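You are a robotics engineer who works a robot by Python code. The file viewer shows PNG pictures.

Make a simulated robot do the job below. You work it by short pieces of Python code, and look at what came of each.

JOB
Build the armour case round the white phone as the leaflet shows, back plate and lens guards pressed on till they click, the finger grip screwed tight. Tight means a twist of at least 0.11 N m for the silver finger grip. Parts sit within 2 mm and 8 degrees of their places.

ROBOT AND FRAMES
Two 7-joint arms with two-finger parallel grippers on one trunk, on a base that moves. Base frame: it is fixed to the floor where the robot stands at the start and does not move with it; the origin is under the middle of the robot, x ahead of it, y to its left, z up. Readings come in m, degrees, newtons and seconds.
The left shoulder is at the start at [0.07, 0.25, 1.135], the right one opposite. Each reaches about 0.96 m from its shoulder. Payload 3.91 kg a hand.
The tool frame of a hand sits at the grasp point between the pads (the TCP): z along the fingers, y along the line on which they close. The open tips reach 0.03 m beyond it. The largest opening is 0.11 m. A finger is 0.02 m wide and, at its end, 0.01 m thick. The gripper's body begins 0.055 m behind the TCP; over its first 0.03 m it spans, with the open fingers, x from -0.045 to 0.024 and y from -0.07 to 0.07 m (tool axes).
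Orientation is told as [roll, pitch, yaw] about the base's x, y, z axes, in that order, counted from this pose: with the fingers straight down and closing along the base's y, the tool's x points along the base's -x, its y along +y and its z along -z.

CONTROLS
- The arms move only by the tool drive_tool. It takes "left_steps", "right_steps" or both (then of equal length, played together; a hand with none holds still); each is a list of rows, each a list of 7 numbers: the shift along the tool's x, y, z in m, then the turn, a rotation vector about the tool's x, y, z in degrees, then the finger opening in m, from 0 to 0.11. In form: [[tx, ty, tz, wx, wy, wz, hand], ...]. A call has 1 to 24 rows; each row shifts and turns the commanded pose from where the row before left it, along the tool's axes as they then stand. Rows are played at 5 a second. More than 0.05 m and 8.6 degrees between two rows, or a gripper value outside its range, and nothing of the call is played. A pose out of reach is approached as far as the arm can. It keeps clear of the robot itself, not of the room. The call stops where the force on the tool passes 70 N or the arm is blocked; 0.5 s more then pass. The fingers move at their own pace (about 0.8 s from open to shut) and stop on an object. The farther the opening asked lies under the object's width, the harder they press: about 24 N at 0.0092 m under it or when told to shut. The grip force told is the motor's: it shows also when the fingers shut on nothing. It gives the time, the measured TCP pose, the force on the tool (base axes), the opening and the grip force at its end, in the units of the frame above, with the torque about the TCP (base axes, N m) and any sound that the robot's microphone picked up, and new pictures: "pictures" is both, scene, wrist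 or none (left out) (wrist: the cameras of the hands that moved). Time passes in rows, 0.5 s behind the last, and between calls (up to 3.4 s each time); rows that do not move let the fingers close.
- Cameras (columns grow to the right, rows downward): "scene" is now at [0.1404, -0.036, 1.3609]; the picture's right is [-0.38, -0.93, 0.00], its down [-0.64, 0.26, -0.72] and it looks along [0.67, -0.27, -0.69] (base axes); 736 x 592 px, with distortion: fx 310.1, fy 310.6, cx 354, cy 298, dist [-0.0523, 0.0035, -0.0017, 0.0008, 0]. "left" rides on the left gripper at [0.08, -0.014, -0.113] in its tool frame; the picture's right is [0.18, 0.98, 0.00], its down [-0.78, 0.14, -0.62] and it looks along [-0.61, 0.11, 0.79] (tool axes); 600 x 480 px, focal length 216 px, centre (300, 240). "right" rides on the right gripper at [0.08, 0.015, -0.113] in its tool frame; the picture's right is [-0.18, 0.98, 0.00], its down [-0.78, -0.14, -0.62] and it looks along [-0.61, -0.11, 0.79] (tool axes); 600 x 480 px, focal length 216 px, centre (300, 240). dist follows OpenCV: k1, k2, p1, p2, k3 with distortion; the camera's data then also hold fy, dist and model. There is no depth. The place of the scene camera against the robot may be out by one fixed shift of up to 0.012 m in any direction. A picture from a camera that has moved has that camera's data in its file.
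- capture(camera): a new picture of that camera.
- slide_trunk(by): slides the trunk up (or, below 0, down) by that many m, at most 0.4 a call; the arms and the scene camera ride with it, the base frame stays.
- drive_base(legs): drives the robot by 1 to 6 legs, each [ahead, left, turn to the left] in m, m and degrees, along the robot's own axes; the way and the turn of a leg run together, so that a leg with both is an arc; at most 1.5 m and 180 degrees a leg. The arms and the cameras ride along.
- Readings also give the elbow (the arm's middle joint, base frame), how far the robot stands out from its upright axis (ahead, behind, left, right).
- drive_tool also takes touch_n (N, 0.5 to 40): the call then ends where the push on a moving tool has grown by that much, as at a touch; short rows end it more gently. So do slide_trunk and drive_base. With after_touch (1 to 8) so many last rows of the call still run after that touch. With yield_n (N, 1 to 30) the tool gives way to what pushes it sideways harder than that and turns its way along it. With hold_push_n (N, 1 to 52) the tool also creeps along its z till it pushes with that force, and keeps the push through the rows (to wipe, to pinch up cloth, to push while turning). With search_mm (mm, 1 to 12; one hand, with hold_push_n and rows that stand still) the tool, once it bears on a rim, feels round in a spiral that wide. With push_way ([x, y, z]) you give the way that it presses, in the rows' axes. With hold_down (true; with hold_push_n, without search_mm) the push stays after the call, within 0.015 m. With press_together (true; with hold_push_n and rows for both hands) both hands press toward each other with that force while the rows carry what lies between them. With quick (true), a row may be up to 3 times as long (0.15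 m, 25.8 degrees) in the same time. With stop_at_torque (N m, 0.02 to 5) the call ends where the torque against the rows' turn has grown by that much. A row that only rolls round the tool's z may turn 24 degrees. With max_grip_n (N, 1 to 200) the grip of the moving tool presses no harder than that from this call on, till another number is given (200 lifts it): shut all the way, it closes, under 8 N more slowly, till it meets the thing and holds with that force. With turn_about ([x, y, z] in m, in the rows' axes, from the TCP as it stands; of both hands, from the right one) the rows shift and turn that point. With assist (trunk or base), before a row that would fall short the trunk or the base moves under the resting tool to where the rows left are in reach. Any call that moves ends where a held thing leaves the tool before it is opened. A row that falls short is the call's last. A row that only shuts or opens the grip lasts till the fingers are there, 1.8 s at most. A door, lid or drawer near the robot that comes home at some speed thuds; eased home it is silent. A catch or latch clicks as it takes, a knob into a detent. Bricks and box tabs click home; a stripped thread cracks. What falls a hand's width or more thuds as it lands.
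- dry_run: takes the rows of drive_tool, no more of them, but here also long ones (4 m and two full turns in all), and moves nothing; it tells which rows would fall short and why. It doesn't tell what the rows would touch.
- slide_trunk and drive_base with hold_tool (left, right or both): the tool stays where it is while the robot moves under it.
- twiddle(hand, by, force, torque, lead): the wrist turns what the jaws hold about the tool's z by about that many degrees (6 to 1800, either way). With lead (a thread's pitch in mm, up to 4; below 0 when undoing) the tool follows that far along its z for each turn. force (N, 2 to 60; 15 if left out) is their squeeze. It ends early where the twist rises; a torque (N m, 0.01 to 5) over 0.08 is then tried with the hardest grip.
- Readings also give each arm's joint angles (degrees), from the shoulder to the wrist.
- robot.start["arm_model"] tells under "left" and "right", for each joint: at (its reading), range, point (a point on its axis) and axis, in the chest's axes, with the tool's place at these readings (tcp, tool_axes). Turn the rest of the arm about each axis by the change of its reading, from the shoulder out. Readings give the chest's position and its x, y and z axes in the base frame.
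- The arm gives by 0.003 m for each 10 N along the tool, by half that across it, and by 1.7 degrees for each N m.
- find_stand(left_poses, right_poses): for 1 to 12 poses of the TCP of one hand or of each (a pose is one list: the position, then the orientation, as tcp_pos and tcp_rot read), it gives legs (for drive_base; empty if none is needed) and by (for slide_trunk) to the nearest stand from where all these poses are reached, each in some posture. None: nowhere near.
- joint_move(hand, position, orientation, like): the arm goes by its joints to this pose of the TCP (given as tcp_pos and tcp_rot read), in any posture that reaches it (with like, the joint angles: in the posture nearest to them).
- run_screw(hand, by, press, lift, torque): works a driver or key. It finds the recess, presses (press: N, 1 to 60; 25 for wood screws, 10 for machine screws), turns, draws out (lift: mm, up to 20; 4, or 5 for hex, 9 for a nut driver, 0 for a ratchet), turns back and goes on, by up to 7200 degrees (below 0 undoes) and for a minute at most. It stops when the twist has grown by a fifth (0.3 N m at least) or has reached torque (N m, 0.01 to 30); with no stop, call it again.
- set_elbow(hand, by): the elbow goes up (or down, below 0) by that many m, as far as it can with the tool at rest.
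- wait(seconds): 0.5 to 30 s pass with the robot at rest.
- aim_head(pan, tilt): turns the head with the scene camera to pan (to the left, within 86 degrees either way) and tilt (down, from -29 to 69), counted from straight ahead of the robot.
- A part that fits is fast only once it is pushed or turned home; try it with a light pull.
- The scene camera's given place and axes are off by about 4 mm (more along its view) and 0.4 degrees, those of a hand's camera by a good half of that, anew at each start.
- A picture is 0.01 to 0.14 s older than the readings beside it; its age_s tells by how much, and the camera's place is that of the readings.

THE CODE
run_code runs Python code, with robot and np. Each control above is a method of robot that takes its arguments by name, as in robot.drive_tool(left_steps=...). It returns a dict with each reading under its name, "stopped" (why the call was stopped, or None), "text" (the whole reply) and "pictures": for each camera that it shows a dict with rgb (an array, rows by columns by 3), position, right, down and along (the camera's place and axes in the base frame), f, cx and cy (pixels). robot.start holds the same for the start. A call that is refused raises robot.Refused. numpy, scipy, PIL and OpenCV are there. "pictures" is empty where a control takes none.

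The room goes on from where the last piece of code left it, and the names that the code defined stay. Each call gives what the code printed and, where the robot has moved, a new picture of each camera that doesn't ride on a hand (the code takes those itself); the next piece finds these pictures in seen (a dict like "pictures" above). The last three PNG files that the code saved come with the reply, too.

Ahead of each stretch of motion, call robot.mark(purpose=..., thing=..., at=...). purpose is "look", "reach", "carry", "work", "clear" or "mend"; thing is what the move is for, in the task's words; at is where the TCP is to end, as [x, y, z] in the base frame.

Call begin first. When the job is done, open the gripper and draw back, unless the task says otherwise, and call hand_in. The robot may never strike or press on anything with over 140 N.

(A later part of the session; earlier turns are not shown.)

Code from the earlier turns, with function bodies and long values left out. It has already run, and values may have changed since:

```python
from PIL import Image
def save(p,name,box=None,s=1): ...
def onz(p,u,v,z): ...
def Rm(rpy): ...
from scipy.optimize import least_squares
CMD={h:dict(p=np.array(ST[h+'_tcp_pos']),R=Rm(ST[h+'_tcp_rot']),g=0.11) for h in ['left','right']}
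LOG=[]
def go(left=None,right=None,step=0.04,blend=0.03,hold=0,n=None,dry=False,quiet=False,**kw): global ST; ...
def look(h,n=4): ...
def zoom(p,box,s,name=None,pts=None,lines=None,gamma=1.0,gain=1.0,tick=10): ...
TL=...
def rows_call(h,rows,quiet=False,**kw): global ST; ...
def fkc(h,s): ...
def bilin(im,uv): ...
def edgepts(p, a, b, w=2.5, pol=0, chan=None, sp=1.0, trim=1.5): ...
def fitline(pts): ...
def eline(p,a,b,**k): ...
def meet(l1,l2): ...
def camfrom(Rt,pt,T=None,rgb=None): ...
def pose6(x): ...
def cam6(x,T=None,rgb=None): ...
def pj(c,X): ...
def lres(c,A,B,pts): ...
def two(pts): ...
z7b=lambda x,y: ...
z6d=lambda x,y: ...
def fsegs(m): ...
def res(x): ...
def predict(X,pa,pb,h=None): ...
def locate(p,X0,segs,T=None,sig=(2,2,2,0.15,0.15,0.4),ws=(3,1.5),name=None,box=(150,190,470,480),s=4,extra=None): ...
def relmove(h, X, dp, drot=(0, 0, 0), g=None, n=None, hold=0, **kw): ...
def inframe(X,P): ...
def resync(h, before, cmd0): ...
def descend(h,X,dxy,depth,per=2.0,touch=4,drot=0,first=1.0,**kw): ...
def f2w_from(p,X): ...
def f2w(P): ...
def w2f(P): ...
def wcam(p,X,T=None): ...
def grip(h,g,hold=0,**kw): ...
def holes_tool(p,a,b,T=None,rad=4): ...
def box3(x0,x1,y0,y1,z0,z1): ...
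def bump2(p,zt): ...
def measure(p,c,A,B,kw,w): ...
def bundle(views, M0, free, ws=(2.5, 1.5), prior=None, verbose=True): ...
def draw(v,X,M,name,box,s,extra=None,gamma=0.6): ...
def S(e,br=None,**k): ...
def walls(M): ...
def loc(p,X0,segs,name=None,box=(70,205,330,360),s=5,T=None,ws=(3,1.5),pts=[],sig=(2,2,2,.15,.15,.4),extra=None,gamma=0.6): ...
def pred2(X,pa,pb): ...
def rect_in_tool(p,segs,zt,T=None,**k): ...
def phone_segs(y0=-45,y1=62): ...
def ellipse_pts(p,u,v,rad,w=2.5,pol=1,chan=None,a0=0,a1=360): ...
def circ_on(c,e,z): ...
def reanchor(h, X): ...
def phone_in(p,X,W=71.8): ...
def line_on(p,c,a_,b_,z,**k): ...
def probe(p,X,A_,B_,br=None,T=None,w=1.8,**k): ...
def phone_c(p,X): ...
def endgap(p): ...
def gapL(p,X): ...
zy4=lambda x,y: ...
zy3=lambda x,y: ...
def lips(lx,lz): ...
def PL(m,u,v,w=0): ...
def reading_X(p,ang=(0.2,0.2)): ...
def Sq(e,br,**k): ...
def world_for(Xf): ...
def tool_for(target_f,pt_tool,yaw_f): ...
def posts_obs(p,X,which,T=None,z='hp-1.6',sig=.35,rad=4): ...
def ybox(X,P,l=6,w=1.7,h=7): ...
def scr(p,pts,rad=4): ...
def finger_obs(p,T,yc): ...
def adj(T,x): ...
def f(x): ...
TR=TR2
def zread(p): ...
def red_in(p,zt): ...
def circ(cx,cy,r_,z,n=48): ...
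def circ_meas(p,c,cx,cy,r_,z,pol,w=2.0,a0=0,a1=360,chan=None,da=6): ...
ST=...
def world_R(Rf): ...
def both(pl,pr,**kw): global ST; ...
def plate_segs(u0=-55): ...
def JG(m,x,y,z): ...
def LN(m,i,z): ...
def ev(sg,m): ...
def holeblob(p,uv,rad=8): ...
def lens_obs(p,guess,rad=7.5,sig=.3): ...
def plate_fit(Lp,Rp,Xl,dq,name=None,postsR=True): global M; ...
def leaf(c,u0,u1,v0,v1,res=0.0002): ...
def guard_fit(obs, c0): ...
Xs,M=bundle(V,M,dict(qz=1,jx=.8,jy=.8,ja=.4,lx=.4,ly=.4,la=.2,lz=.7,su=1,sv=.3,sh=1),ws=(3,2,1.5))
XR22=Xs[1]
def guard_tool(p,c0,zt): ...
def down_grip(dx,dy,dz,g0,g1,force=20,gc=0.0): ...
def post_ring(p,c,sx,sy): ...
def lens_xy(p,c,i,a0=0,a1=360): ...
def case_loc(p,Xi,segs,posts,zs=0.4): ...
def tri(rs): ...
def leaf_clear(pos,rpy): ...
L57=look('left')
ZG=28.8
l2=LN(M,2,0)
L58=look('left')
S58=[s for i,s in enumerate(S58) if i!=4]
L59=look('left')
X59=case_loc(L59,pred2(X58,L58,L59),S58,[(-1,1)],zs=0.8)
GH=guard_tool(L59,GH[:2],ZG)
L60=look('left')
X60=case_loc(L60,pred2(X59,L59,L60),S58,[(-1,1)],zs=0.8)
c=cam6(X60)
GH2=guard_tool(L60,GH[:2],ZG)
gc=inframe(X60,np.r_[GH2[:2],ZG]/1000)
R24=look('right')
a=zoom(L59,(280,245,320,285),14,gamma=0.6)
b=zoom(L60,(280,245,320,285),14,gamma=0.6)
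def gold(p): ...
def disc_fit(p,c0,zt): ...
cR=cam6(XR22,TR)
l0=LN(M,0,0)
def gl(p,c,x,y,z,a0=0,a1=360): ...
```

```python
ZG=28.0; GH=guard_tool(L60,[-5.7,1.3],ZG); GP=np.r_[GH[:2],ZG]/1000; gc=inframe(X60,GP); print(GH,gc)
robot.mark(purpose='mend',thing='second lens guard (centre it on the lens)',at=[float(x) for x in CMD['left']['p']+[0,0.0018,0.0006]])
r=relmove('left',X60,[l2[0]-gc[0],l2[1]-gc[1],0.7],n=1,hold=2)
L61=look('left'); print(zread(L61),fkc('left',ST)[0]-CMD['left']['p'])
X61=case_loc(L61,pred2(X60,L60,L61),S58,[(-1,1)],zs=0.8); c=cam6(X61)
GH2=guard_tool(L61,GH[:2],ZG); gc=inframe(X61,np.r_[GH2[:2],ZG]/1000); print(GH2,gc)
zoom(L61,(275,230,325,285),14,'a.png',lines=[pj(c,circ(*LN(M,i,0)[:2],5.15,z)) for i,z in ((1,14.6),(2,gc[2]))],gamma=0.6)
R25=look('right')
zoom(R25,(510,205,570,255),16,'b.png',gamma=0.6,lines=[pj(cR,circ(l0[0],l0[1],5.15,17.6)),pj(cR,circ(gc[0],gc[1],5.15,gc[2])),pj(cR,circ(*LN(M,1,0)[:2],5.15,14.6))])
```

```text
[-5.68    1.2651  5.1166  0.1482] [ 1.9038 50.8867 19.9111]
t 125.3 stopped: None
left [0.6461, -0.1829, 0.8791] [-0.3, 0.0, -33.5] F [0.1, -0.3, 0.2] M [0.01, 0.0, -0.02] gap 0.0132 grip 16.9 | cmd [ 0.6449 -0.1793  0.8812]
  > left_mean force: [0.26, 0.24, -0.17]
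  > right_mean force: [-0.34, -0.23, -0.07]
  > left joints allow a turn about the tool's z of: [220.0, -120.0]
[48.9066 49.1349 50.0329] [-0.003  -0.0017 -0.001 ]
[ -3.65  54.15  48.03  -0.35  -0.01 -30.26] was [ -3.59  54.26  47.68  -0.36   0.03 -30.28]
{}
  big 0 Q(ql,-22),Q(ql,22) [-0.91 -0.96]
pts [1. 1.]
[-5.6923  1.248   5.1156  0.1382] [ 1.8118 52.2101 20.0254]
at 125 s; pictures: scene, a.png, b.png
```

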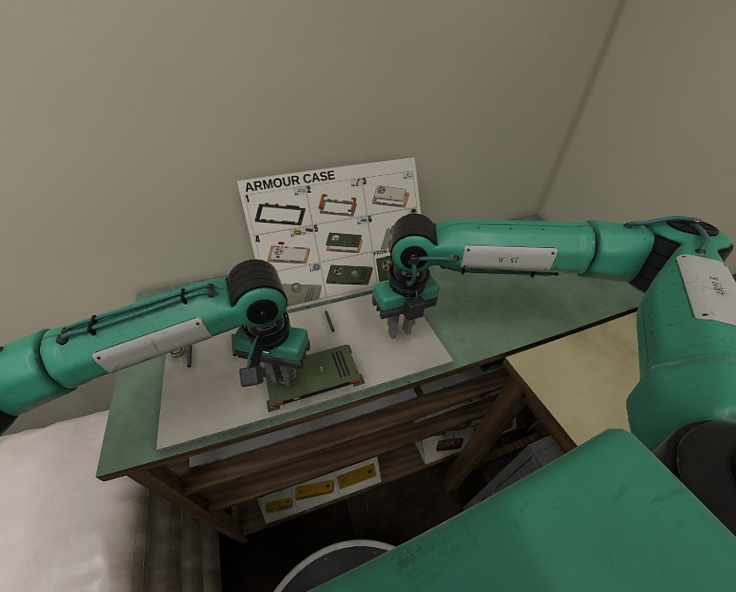

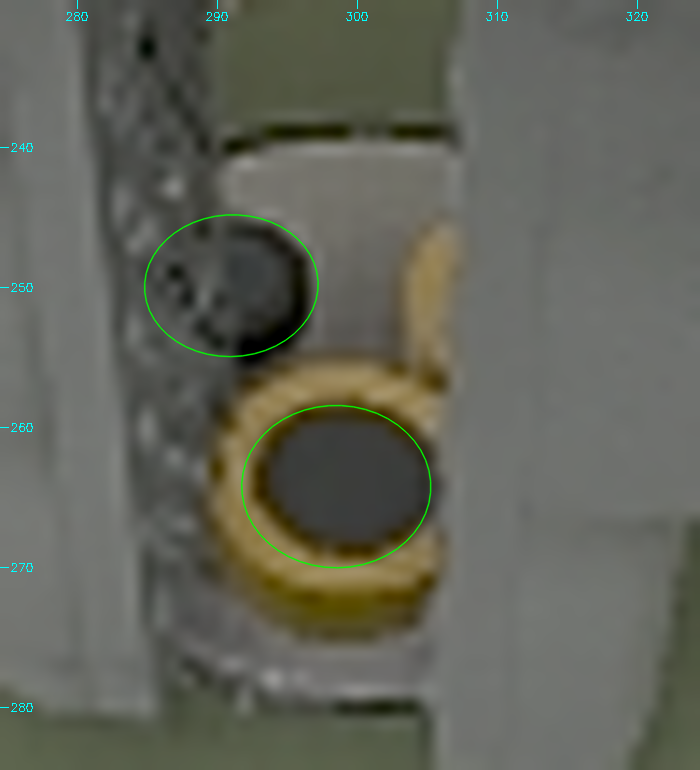

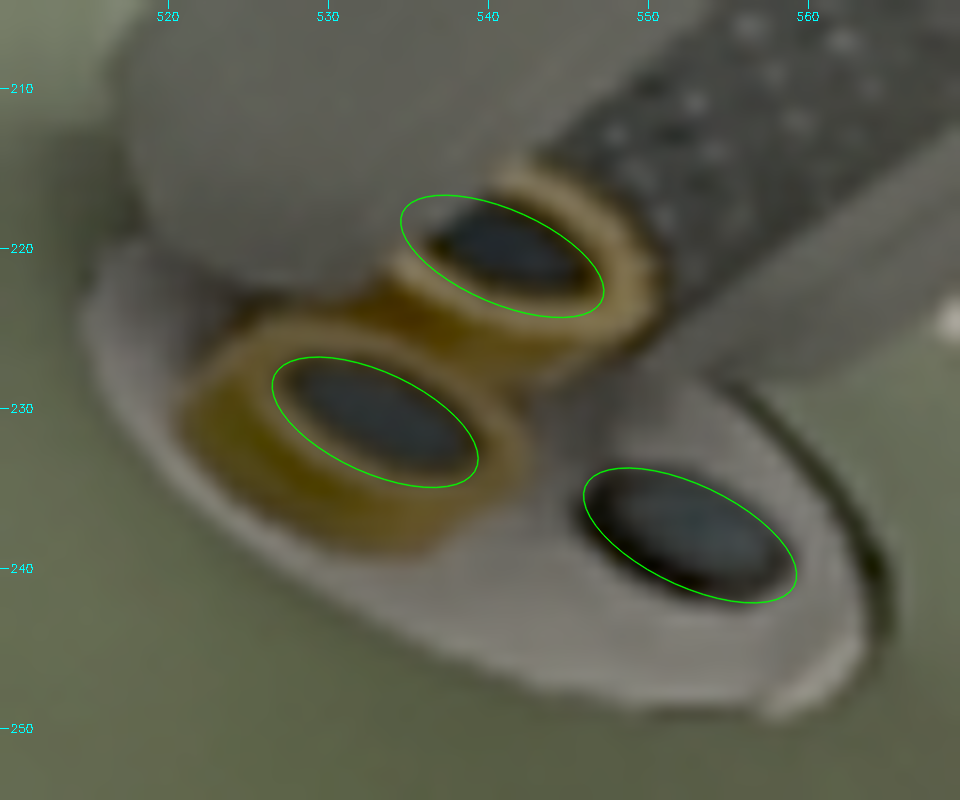

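```python
def lens_arc(p,c,i,a0,a1):
    x=np.array(LN(M,i,0))[:2]
    for w in (2,1.2):
        e=circ_meas(p,c,x[0],x[1],5.15,14.2,1,w=w,a0=a0,a1=a1,da=4); X=np.array([onz(c,*q,0.0142)[:2] for q in e])*1000
        x=least_squares(lambda y:np.hypot(*(X-y).T)-5.15,x,loss='soft_l1',f_scale=0.1).x
    return x
print(lens_arc(L61,cam6(X61),1,-160,-30))
r=relmove('left',X61,[-0.2,1.1,0.0],n=1,hold=1)
L62=look('left'); print(zread(L62),fkc('left',ST)[0]-CMD['left']['p'])
X62=case_loc(L62,pred2(X61,L61,L62),S58,[(-1,1)],zs=0.8); c=cam6(X62)
GH2=guard_tool(L62,GH[:2],ZG); gc=inframe(X62,np.r_[GH2[:2],ZG]/1000); print(GH2,gc,lens_arc(L62,c,1,-160,-30)-[18.27,0])
zoom(L62,(275,230,325,285),14,'a.png',lines=[pj(c,circ(*LN(M,i,0)[:2],5.15,z)) for i,z in ((1,14.6),(2,gc[2]))],gamma=0.6)
R26=look('right')
zoom(R26,(510,205,570,255),16,'b.png',gamma=0.6,lines=[pj(cR,circ(l0[0],l0[1],5.15,17.6)),pj(cR,circ(gc[0],gc[1],5.15,gc[2])),pj(cR,circ(*LN(M,1,0)[:2],5.15,14.6))])
```

```text
[19.9043 53.0783]
t 125.7 stopped: None
left [0.645, -0.1808, 0.8787] [-0.3, 0.0, -33.5] F [1.1, 0.4, 0.6] M [-0.01, -0.03, 0.0] gap 0.0132 grip 16.9 | cmd [ 0.6447 -0.1782  0.8812]
  > left joints allow a turn about the tool's z of: [220.0, -120.0]
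[48.5066 49.2349 50.0834] [-0.0031 -0.0014 -0.0009]
[ -4.15  55.07  48.31  -0.34  -0.07 -30.21] was [ -4.08  55.13  47.73  -0.34  -0.03 -30.16]
{}
  big 0 Q(ql,-22),Q(ql,22) [-0.8  -0.85]
pts [0.6 1.1]
[-5.6793  1.262   5.1072  0.141 ] [ 1.3376 53.14   20.3146] [ 1.5577 53.0825]
at 126 s; pictures: scene, a.png, b.png
```

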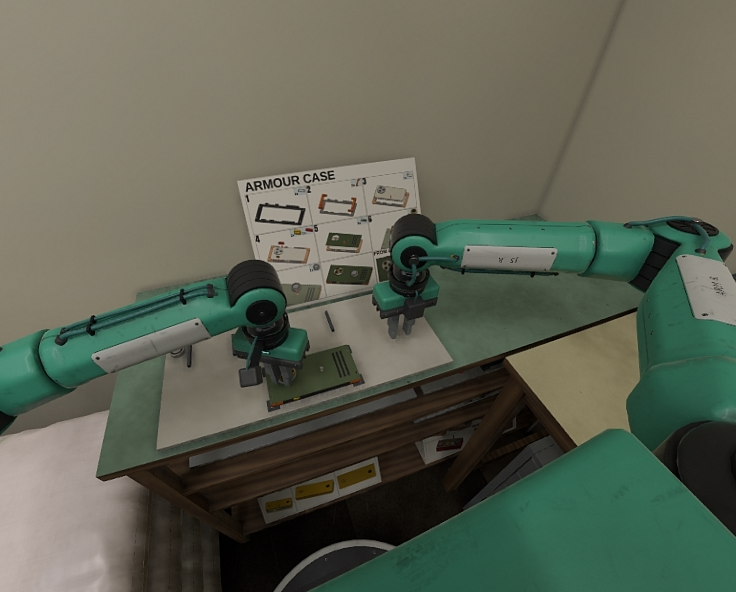

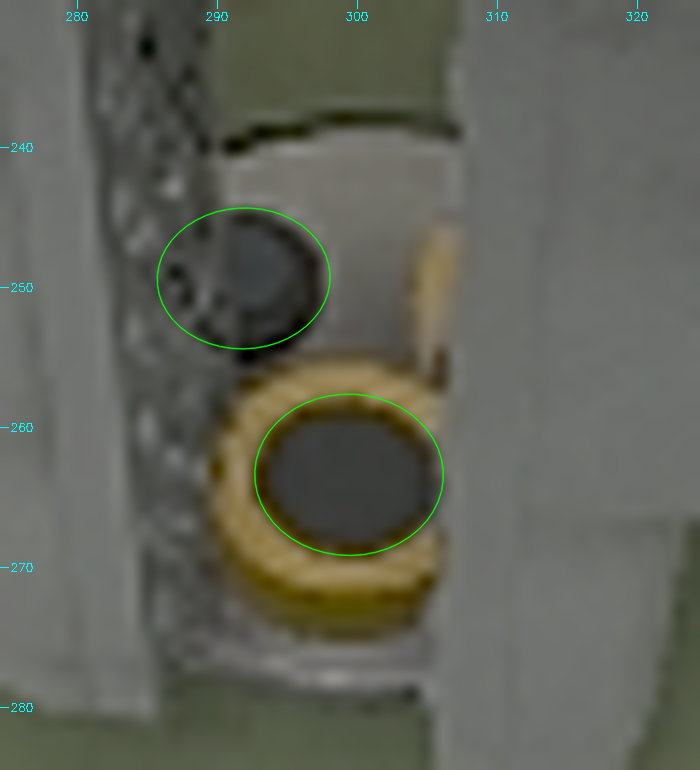

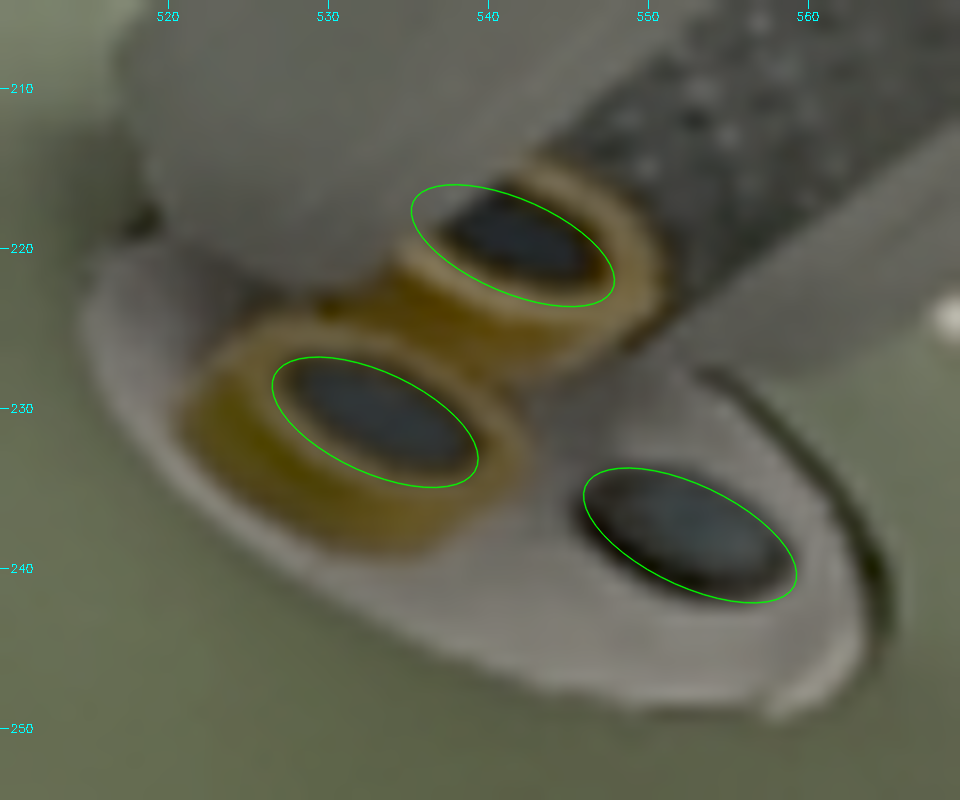

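```python
robot.mark(purpose='work',thing='second lens guard (press till it clicks)',at=[float(x) for x in CMD['left']['p']-[0,0,0.003]])
r=descend('left',X62,[0.25,0.1],9,per=1.0,touch=9,first=0.6)
L63=look('left'); print(zread(L63))
X63=case_loc(L63,pred2(X62,L62,L63),S58,[(-1,1)],zs=0.8); c=cam6(X63)
GH2=guard_tool(L63,GH[:2],ZG); gc=inframe(X63,np.r_[GH2[:2],ZG]/1000); print(GH2,gc,lens_arc(L63,c,1,-160,-30)-[18.27,0])
zoom(L63,(275,230,325,285),14,'a.png',lines=[pj(c,circ(*LN(M,i,0)[:2],5.15,z)) for i,z in ((1,14.6),(2,17.6))],gamma=0.6)
R27=look('right')
zoom(R27,(510,205,570,255),16,'b.png',gamma=0.6,lines=[pj(cR,circ(l0[0],l0[1],5.15,17.6)),pj(cR,circ(l2[0],l2[1],5.15,17.6)),pj(cR,circ(*LN(M,1,0)[:2],5.15,14.6))])
```

```text
t 128.1 stopped: stopped in row 9 (left hand): the force on the tool changed by as much as was asked; the commanded pose now lies on the row's line, as far along as the tool got
left [0.6456, -0.1796, 0.8769] [-0.3, 0.0, -33.5] F [-0.3, -0.1, 0.4] M [-0.02, -0.03, -0.02] gap 0.0132 grip 16.6 | cmd [ 0.6447 -0.1782  0.8812]
  > left joints allow a turn about the tool's z of: [220.0, -120.0]
  > heard: snap
  > stopped in row 9 (left hand): the force on the tool changed by as much as was asked; the commanded pose now lies on the row's line, as far along as the tool got
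[46.7066 47.4349 47.7359]
[ -3.36  56.46  45.46  -0.29  -0.13 -30.2 ] was [ -3.3   56.51  45.39  -0.25  -0.11 -30.41]
{}
  big 0 Q(ql,-22),Q(ql,22) [-0.82 -0.83]
pts [1.  1.1]
[-5.812   1.3605  5.1827  0.1275] [ 2.3323 54.5563 17.4691] [ 1.9738 54.6554]
at 128 s; pictures: scene, a.png, b.png
```

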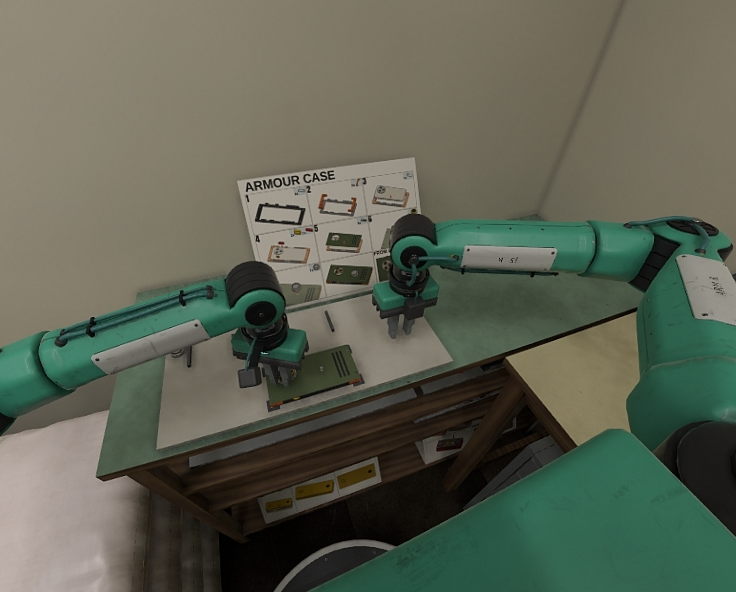

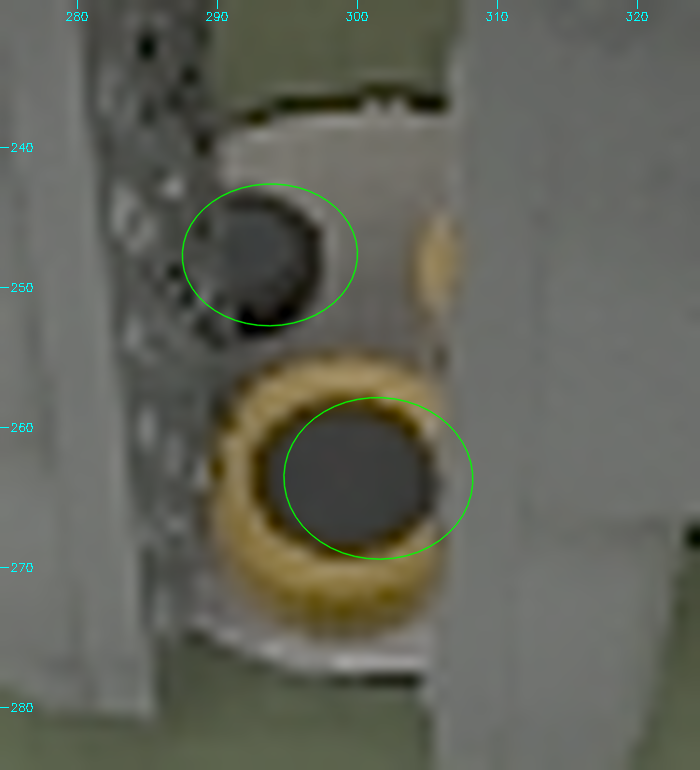

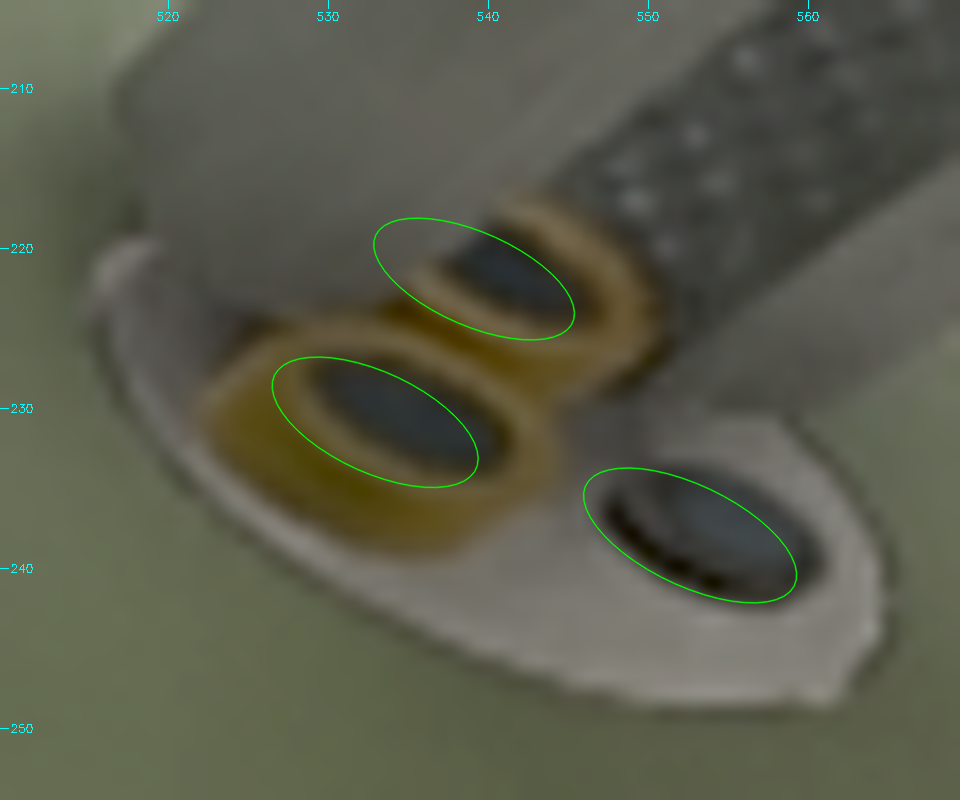

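```python
robot.mark(purpose='work',thing='second lens guard (light pull to check it)',at=[float(x) for x in CMD['left']['p']+[0,-0.0008,0.0013]])
r=relmove('left',X63,[-0.3,-0.8,1.3],n=1,hold=3)
L64=look('left'); print(zread(L64))
X64=case_loc(L64,pred2(X63,L63,L64),S58,[(-1,1)],zs=0.8); c=cam6(X64)
M['lx'],M['ly']=10.9,48.5
GH2=guard_tool(L64,GH[:2],ZG); gc=inframe(X64,np.r_[GH2[:2],ZG]/1000); print(GH2,gc,lens_arc(L64,c,1,-160,-30)-[18.27,0])
R28=look('right')
zoom(R28,(510,205,570,255),16,'b.png',gamma=0.6,lines=[pj(cR,circ(*LN(M,i,0)[:2],5.15,z)) for i,z in ((0,17.6),(2,17.6),(1,14.6))])
```

```text
t 129.0 stopped: None
left [0.6443, -0.1799, 0.8766] [0.0, -0.2, -33.4] F [3.0, 1.5, -0.2] M [0.02, -0.07, 0.02] gap 0.0132 grip 17.1 | cmd [ 0.6447 -0.1789  0.8802]
  > left_mean force: [2.67, 0.28, -0.1]
  > right_mean force: [-0.06, 0.29, -0.43]
  > left joints allow a turn about the tool's z of: [230.0, -120.0]
[46.4066 46.4866 48.0644]
[ -3.97  56.    45.35  -0.09  -0.29 -30.27] was [ -3.91  56.07  45.71  -0.17  -0.28 -29.97]
{}
  big 0 Q(ql,-22),Q(ql,22) [-1.05 -0.96]
pts [0.4 1.2]
[-5.8365  1.3913  5.1741  0.124 ] [ 1.8759 54.15   17.3778] [ 1.4265 54.2834]
at 129 s; pictures: scene, b.png
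```

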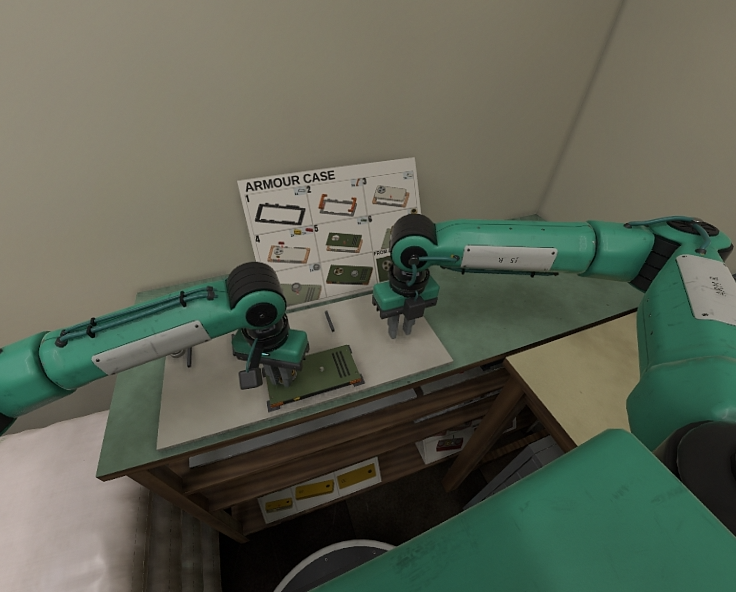

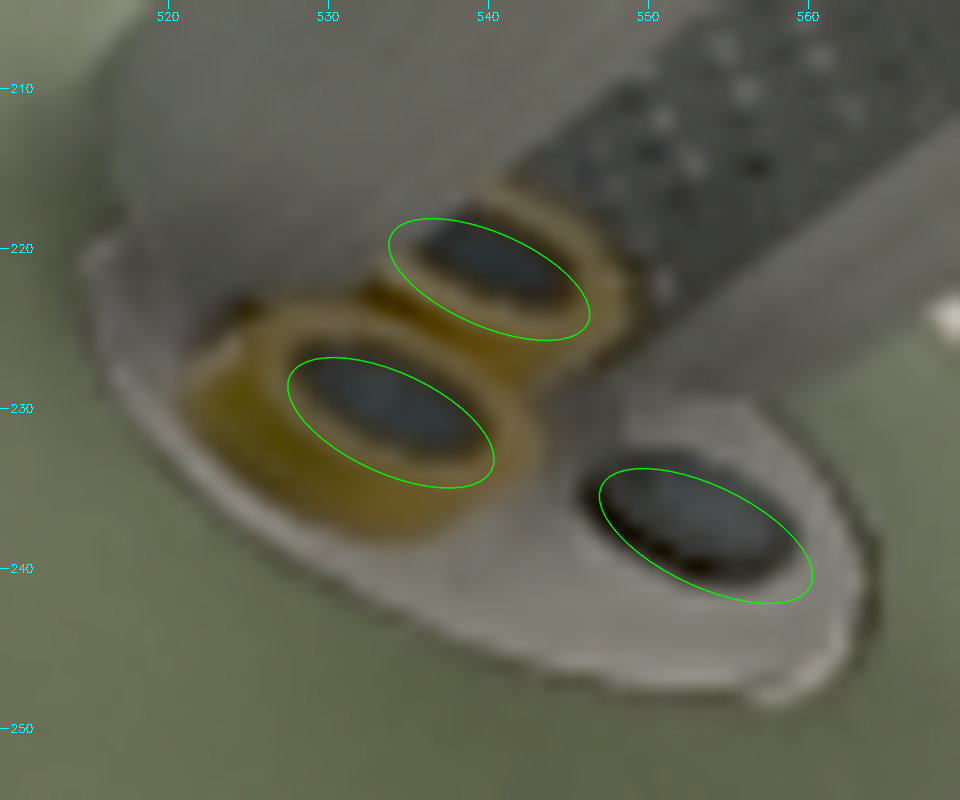

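```python
r=relmove('left',X64,[1.3,-0.2,1.0],n=1,hold=3)
L65=look('left'); print(zread(L65))
X65=case_loc(L65,X64,S58,[(-1,1)],zs=0.8); c=cam6(X65)
GH2=guard_tool(L65,GH[:2],ZG); gc=inframe(X65,np.r_[GH2[:2],ZG]/1000); print(GH2,gc,lens_arc(L65,c,1,-160,-30)-[18.27,0])
R29=look('right')
zoom(R29,(510,205,570,255),16,'b.png',gamma=0.6,lines=[pj(cR,circ(*LN(M,i,0)[:2],5.15,z)) for i,z in ((0,17.6),(2,17.6),(1,14.6))])
zoom(L65,(225,205,495,365),4,'a.png',gamma=0.6)
```

```text
t 129.9 stopped: None
left [0.6443, -0.1796, 0.8784] [0.0, 0.0, -33.4] F [0.8, 0.4, -2.0] M [0.04, 0.0, -0.02] gap 0.0132 grip 16.6 | cmd [ 0.6459 -0.1792  0.8811]
  > left_mean force: [0.54, 0.2, -1.78]
  > right_mean force: [-0.1, 0.06, 0.05]
  > left joints allow a turn about the tool's z of: [230.0, -120.0]
[48.2066 47.7066 48.6264]
[ -3.92  55.4   45.97  -0.3   -0.28 -30.32] was [ -3.89  55.31  46.28  -0.09  -0.29 -30.27]
{}
  big 0 Q(ql,-22),Q(ql,22) [-1.14 -1.12]
pts [-0.1  1.9]
[-5.7902  1.3852  5.1813  0.1213] [ 1.8273 53.48   17.9934] [ 1.861  53.4116]
at 130 s; pictures: scene, b.png, a.png
```

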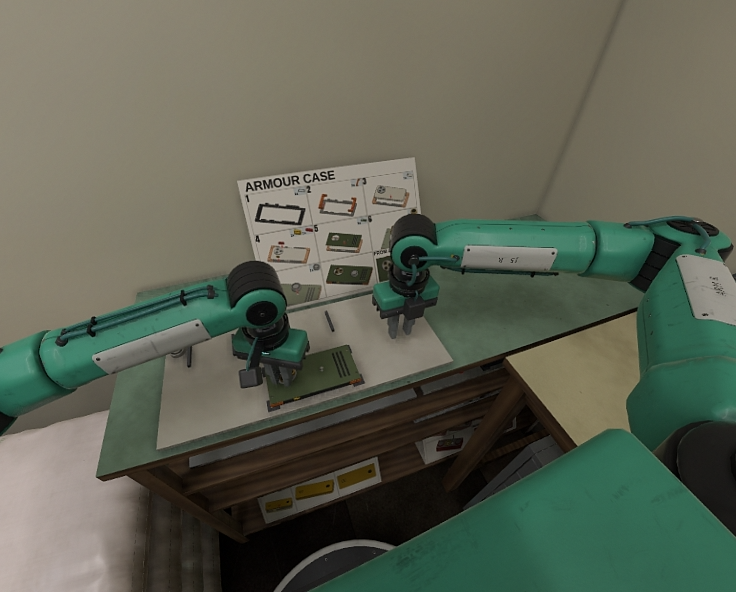

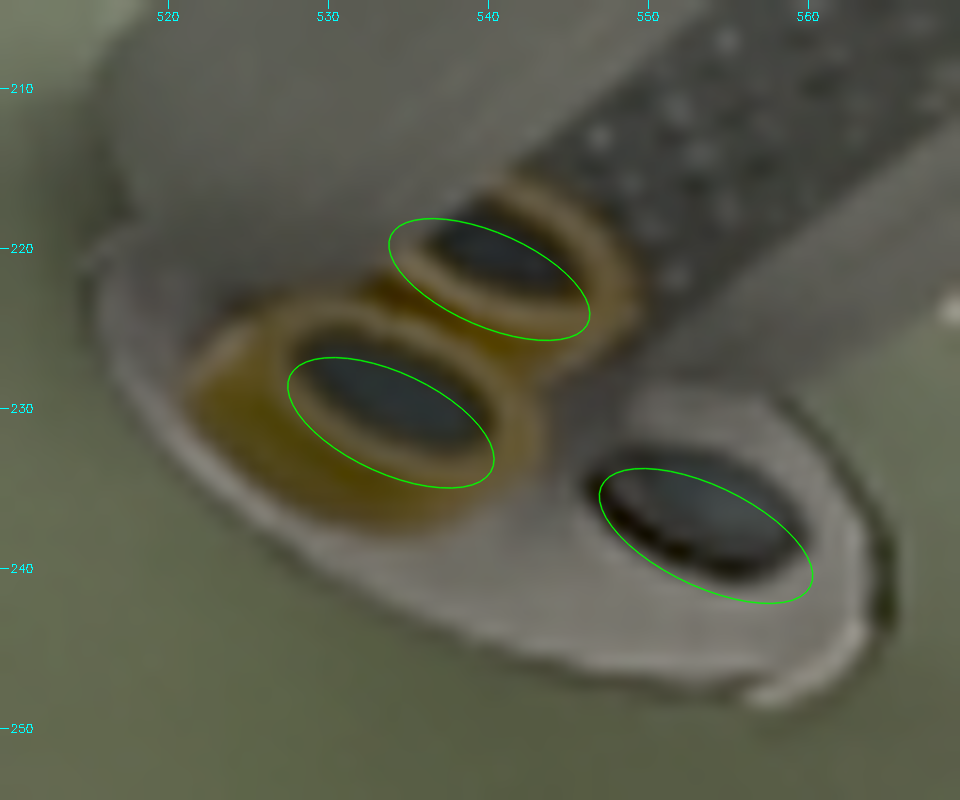

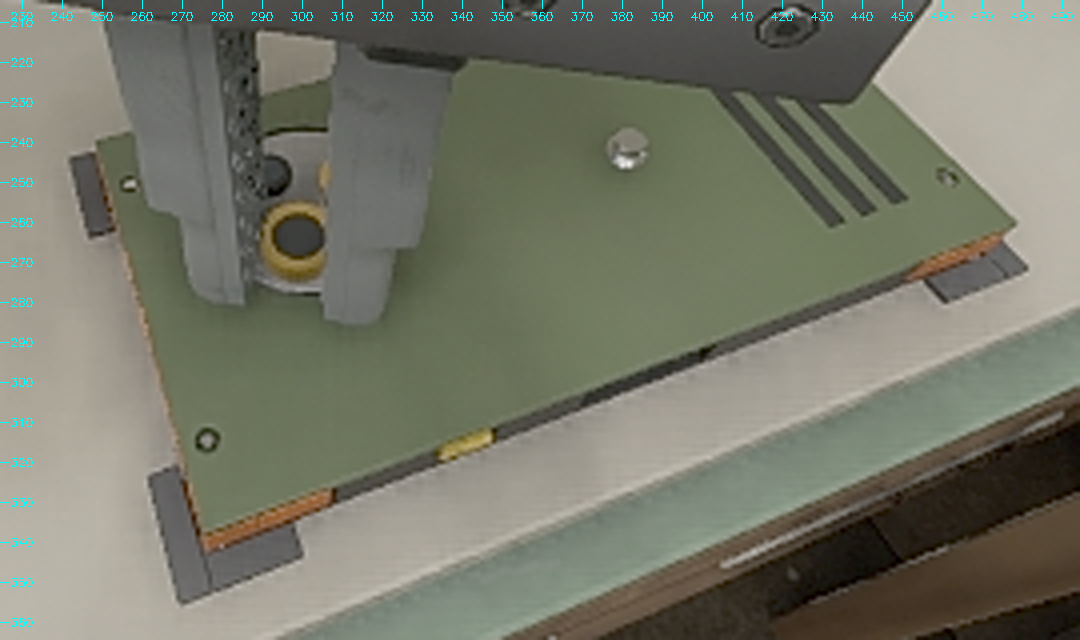

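```python
p0=CMD['left']['p'].copy()
robot.mark(purpose='clear',thing='second lens guard',at=[float(p0[0]),float(p0[1]),0.895])
r=rows_call('left',[[0,0,0.0007,0,0,0,0],[0,0,0,0,0,0,0.022]])
L66=look('left')
X66=case_loc(L66,X65,S58[:-1],[(-1,1)],zs=0.8); c=cam6(X66); print(lens_xy(L66,c,1),gl(L66,c,1.8,53.5,17.5))
zoom(L66,(255,225,345,295),10,'a.png',gamma=0.6)
X57=reading_X(L57,(0,0.1)); X57[2]=33.8; c7=cam6(X57)
g1=gl(L57,c7,162.3,68.2,5.2); print('G1',g1,'G3',inframe(X57,[-0.0058,0.0013,0.0288]))
Xp=np.r_[np.r_[g1[:2],0]-Rm([0,0,30])@np.array([4,1.4,33]),0,0,30]
def fing(X,g,z=31.6): return [inframe(X,np.array([[-10,1.4+s*g/2,z],[10,1.4+s*g/2,z],[10,1.4+s*(g/2+10),z],[-10,1.4+s*(g/2+10),z],[-10,1.4+s*g/2,z]])/1000) for s in (1,-1)]
zoom(L57,(125,260,225,340),9,'b.png',gamma=0.6,lines=[pj(c7,f) for f in fing(Xp,23,25.5)]+[(pj(c7,f),(255,0,0)) for f in fing(Xp,14,25.5)])
```

```text
t 130.6 stopped: None
left [0.6438, -0.1788, 0.8777] [0.0, 0.0, -33.4] F [0.9, -0.2, -0.2] M [0.0, 0.0, 0.0] gap 0.0224 grip 0.0 | cmd [ 0.6459 -0.1792  0.8804]
  > left joints allow a turn about the tool's z of: [230.0, -120.0]
[ -4.62  56.7   46.1   -0.29  -0.25 -30.25] was [ -4.68  57.18  45.07  -0.3   -0.28 -30.32]
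{}
  big 0 Q(ql,-41),Q(ql,-20) [-1.19 -0.87]
pts [ 5.  -0.7]
[20.3649 54.21    5.3716  0.2986] [ 2.0295 54.3978  5.1665  0.0943]
G1 [161.5409  67.9555   5.1604   0.0934] G3 [153.8511 -29.6827   4.9899]
at 131 s; pictures: scene, a.png, b.png
```

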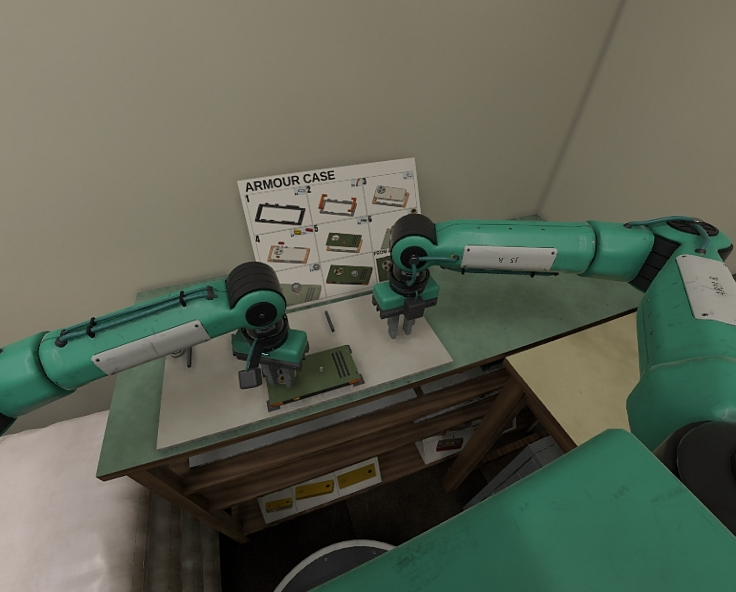

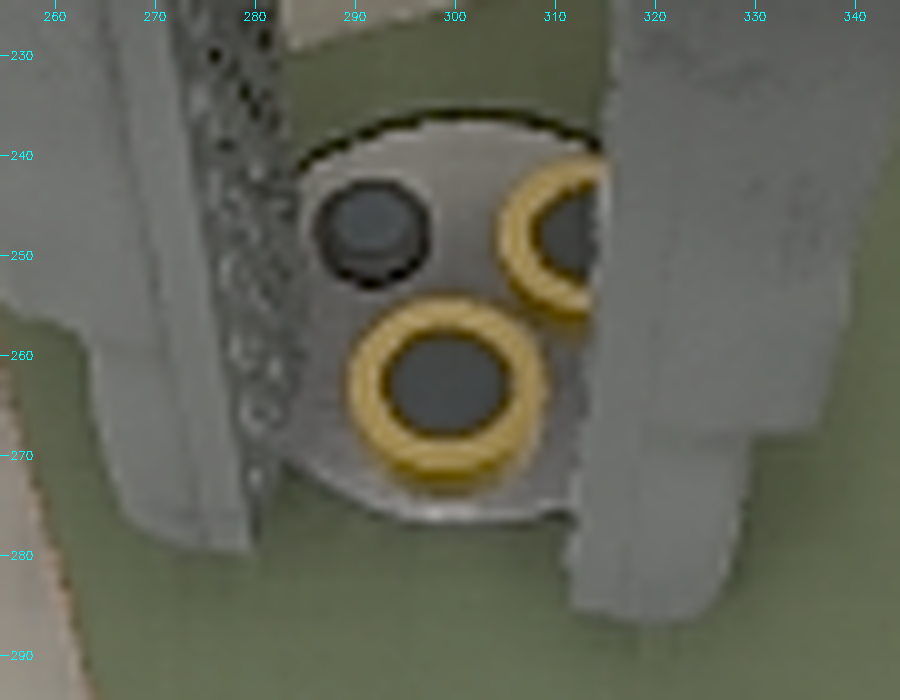

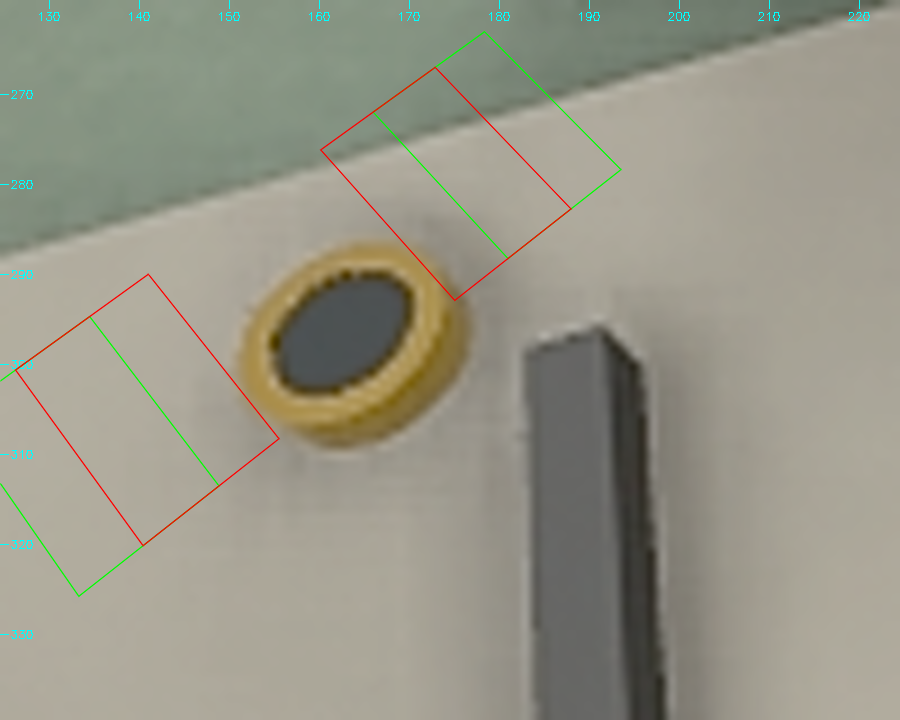

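```python
pos,rpy=tool_for([162,68.1,0],[0.0045,0.0014,0.048],30); p0=CMD['left']['p'].copy()
way=[([p0[0],p0[1],0.896],None,0.022),([pos[0]-0.03,pos[1],0.893],[0,0,rpy[2]-8],0.026),(pos,rpy,0.026)]
rr=go(left=way,blend=0.012,hold=2,dry=True)
assert 'every row' in rr['text']
robot.mark(purpose='reach',thing='third lens guard',at=[float(pos[0]),float(pos[1]),float(pos[2]-0.015)])
r=go(left=way,blend=0.012,hold=2)
L67=look('left'); zz=zread(L67); Xz=np.mean(zz+[0.3,-0.3,-2.0]); print(zz,Xz,fkc('left',ST)[0]-CMD['left']['p'])
save(L67,'a.png',s=2)
GT=guard_tool(L67,[4.5,1.4],Xz-5.2); print(GT)
zoom(L67,(250,245,350,315),9,'b.png',lines=[pj(TL,circ(GT[0],GT[1],5.2,Xz-5.2))])
```

```text
12 every row is in reach
t 133.1 stopped: None
left [0.8161, -0.1745, 0.8742] [-0.4, 0.0, 26.7] F [-0.2, -0.8, -0.3] M [-0.03, -0.01, -0.01] gap 0.025 grip 0.1 | cmd [ 0.8153 -0.1745  0.8779]
  > left_mean force: [0.24, -0.27, -0.31]
  > right_mean force: [0.02, -0.15, 0.13]
  > left joints allow a turn about the tool's z of: [260.0, -90.0]
[44.0066 43.8117 46.5587] 44.12566801552524 [-0.0022  0.0023 -0.0011]
[6.3192 0.3586 5.1523 0.1224]
at 133 s; pictures: scene, a.png, b.png
```

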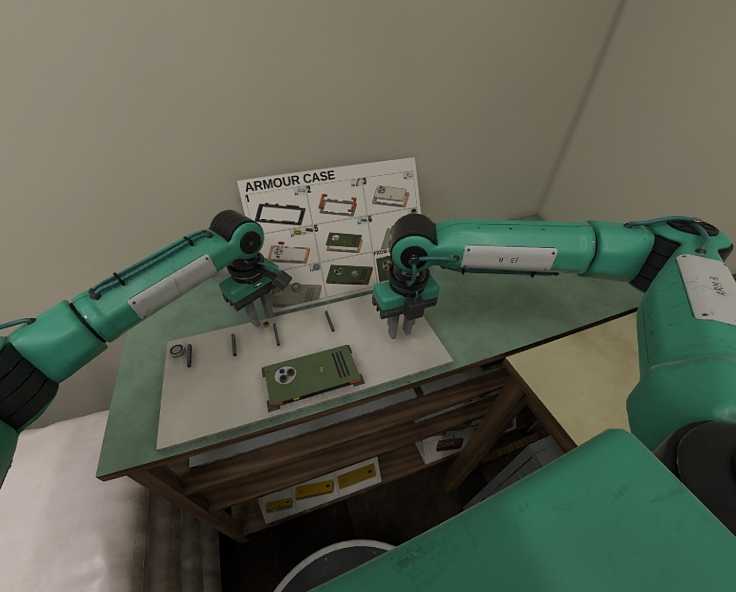

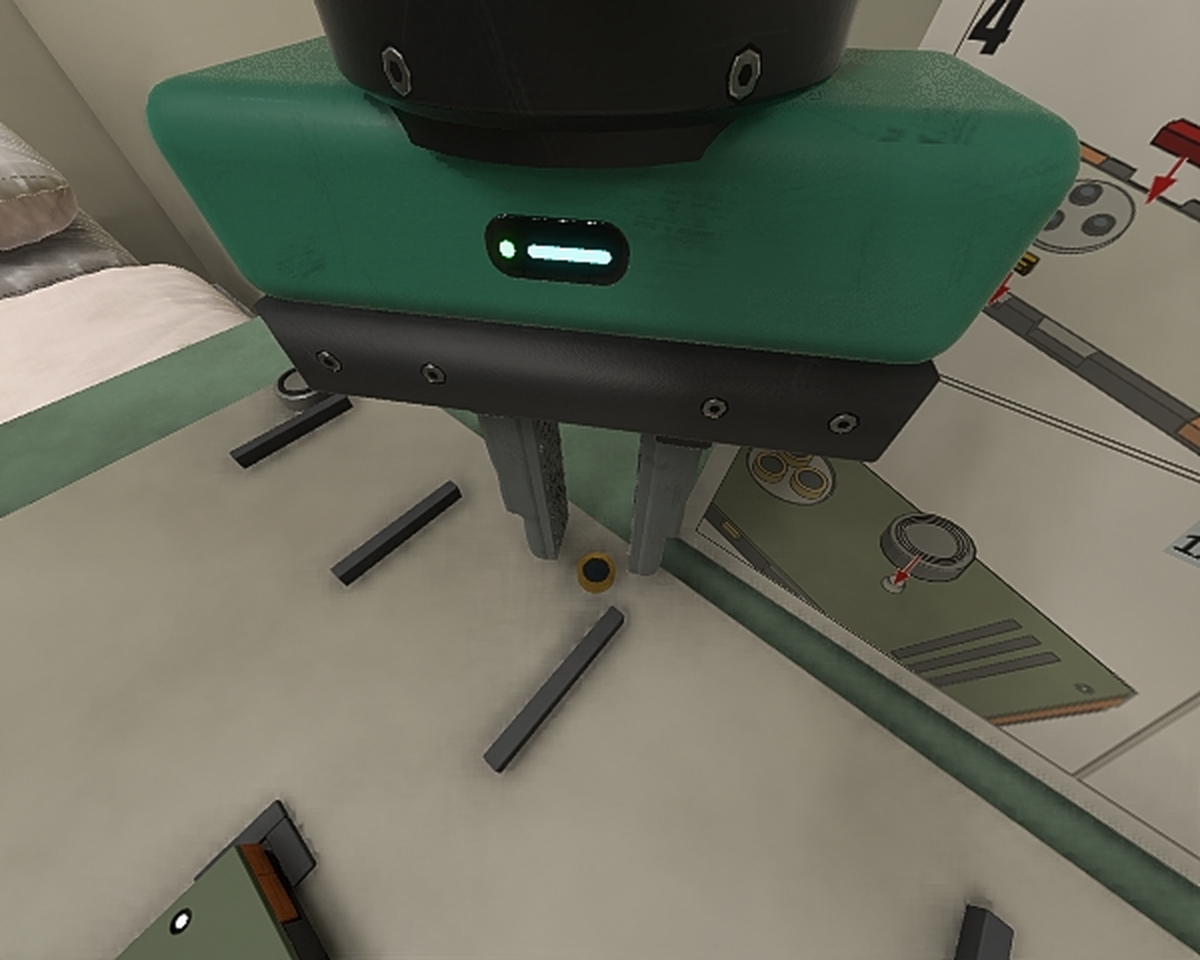

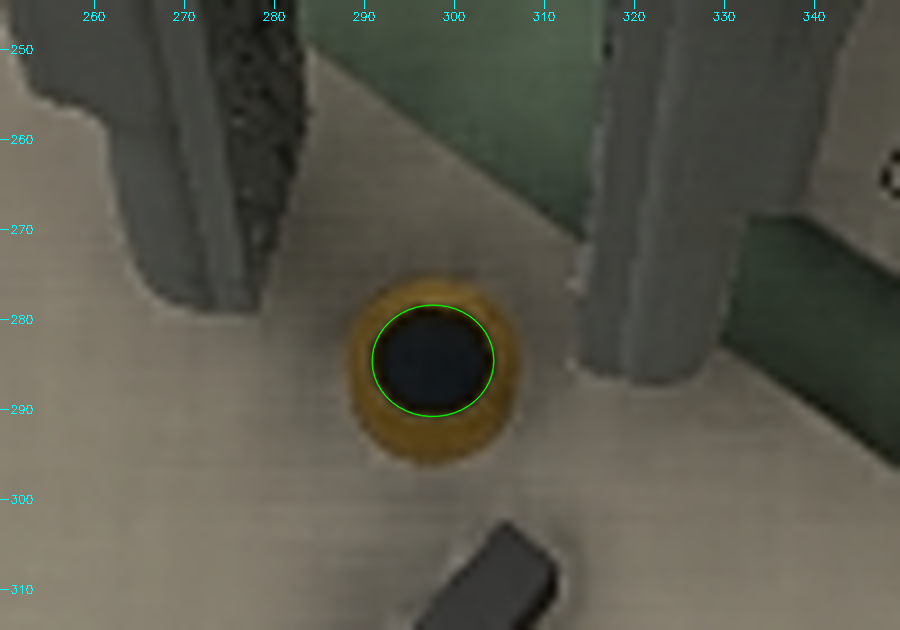

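```python
r=down_grip(0.5,-0.4,Xz-32.9,0.026,0.023)
L68=look('left'); zz=zread(L68); Xz=np.mean(zz+[0.3,-0.3,-2.0]); print(zz,Xz,fkc('left',ST)[0]-CMD['left']['p'])
ZG=Xz-5.1; GH=guard_tool(L68,[4.5,1.4],ZG); print(GH)
zoom(L68,(250,235,350,305),9,'b.png',lines=[pj(TL,circ(GH[0],GH[1],5.2,ZG))],gamma=0.7)
R30=look('right')
zoom(R30,(350,170,600,330),4,'a.png',gamma=0.7,tick=20)
```

```text
t 135.1 stopped: None
left [0.8161, -0.1758, 0.8638] [0.0, 0.1, 26.7] F [0.5, -0.2, 0.0] M [-0.02, 0.0, 0.01] gap 0.0133 grip 19.9 | cmd [ 0.815  -0.1751  0.8667]
  > left_mean force: [0.12, -0.26, 0.06]
  > right_mean force: [0.09, -0.07, -0.23]
  > left joints allow a turn about the tool's z of: [260.0, -100.0]
[33.6066 33.2672 35.8345] 33.56944989806008 [-0.0023  0.0009 -0.0006]
[6.0583 1.4071 5.1378 0.1268]
at 135 s; pictures: scene, b.png, a.png
```

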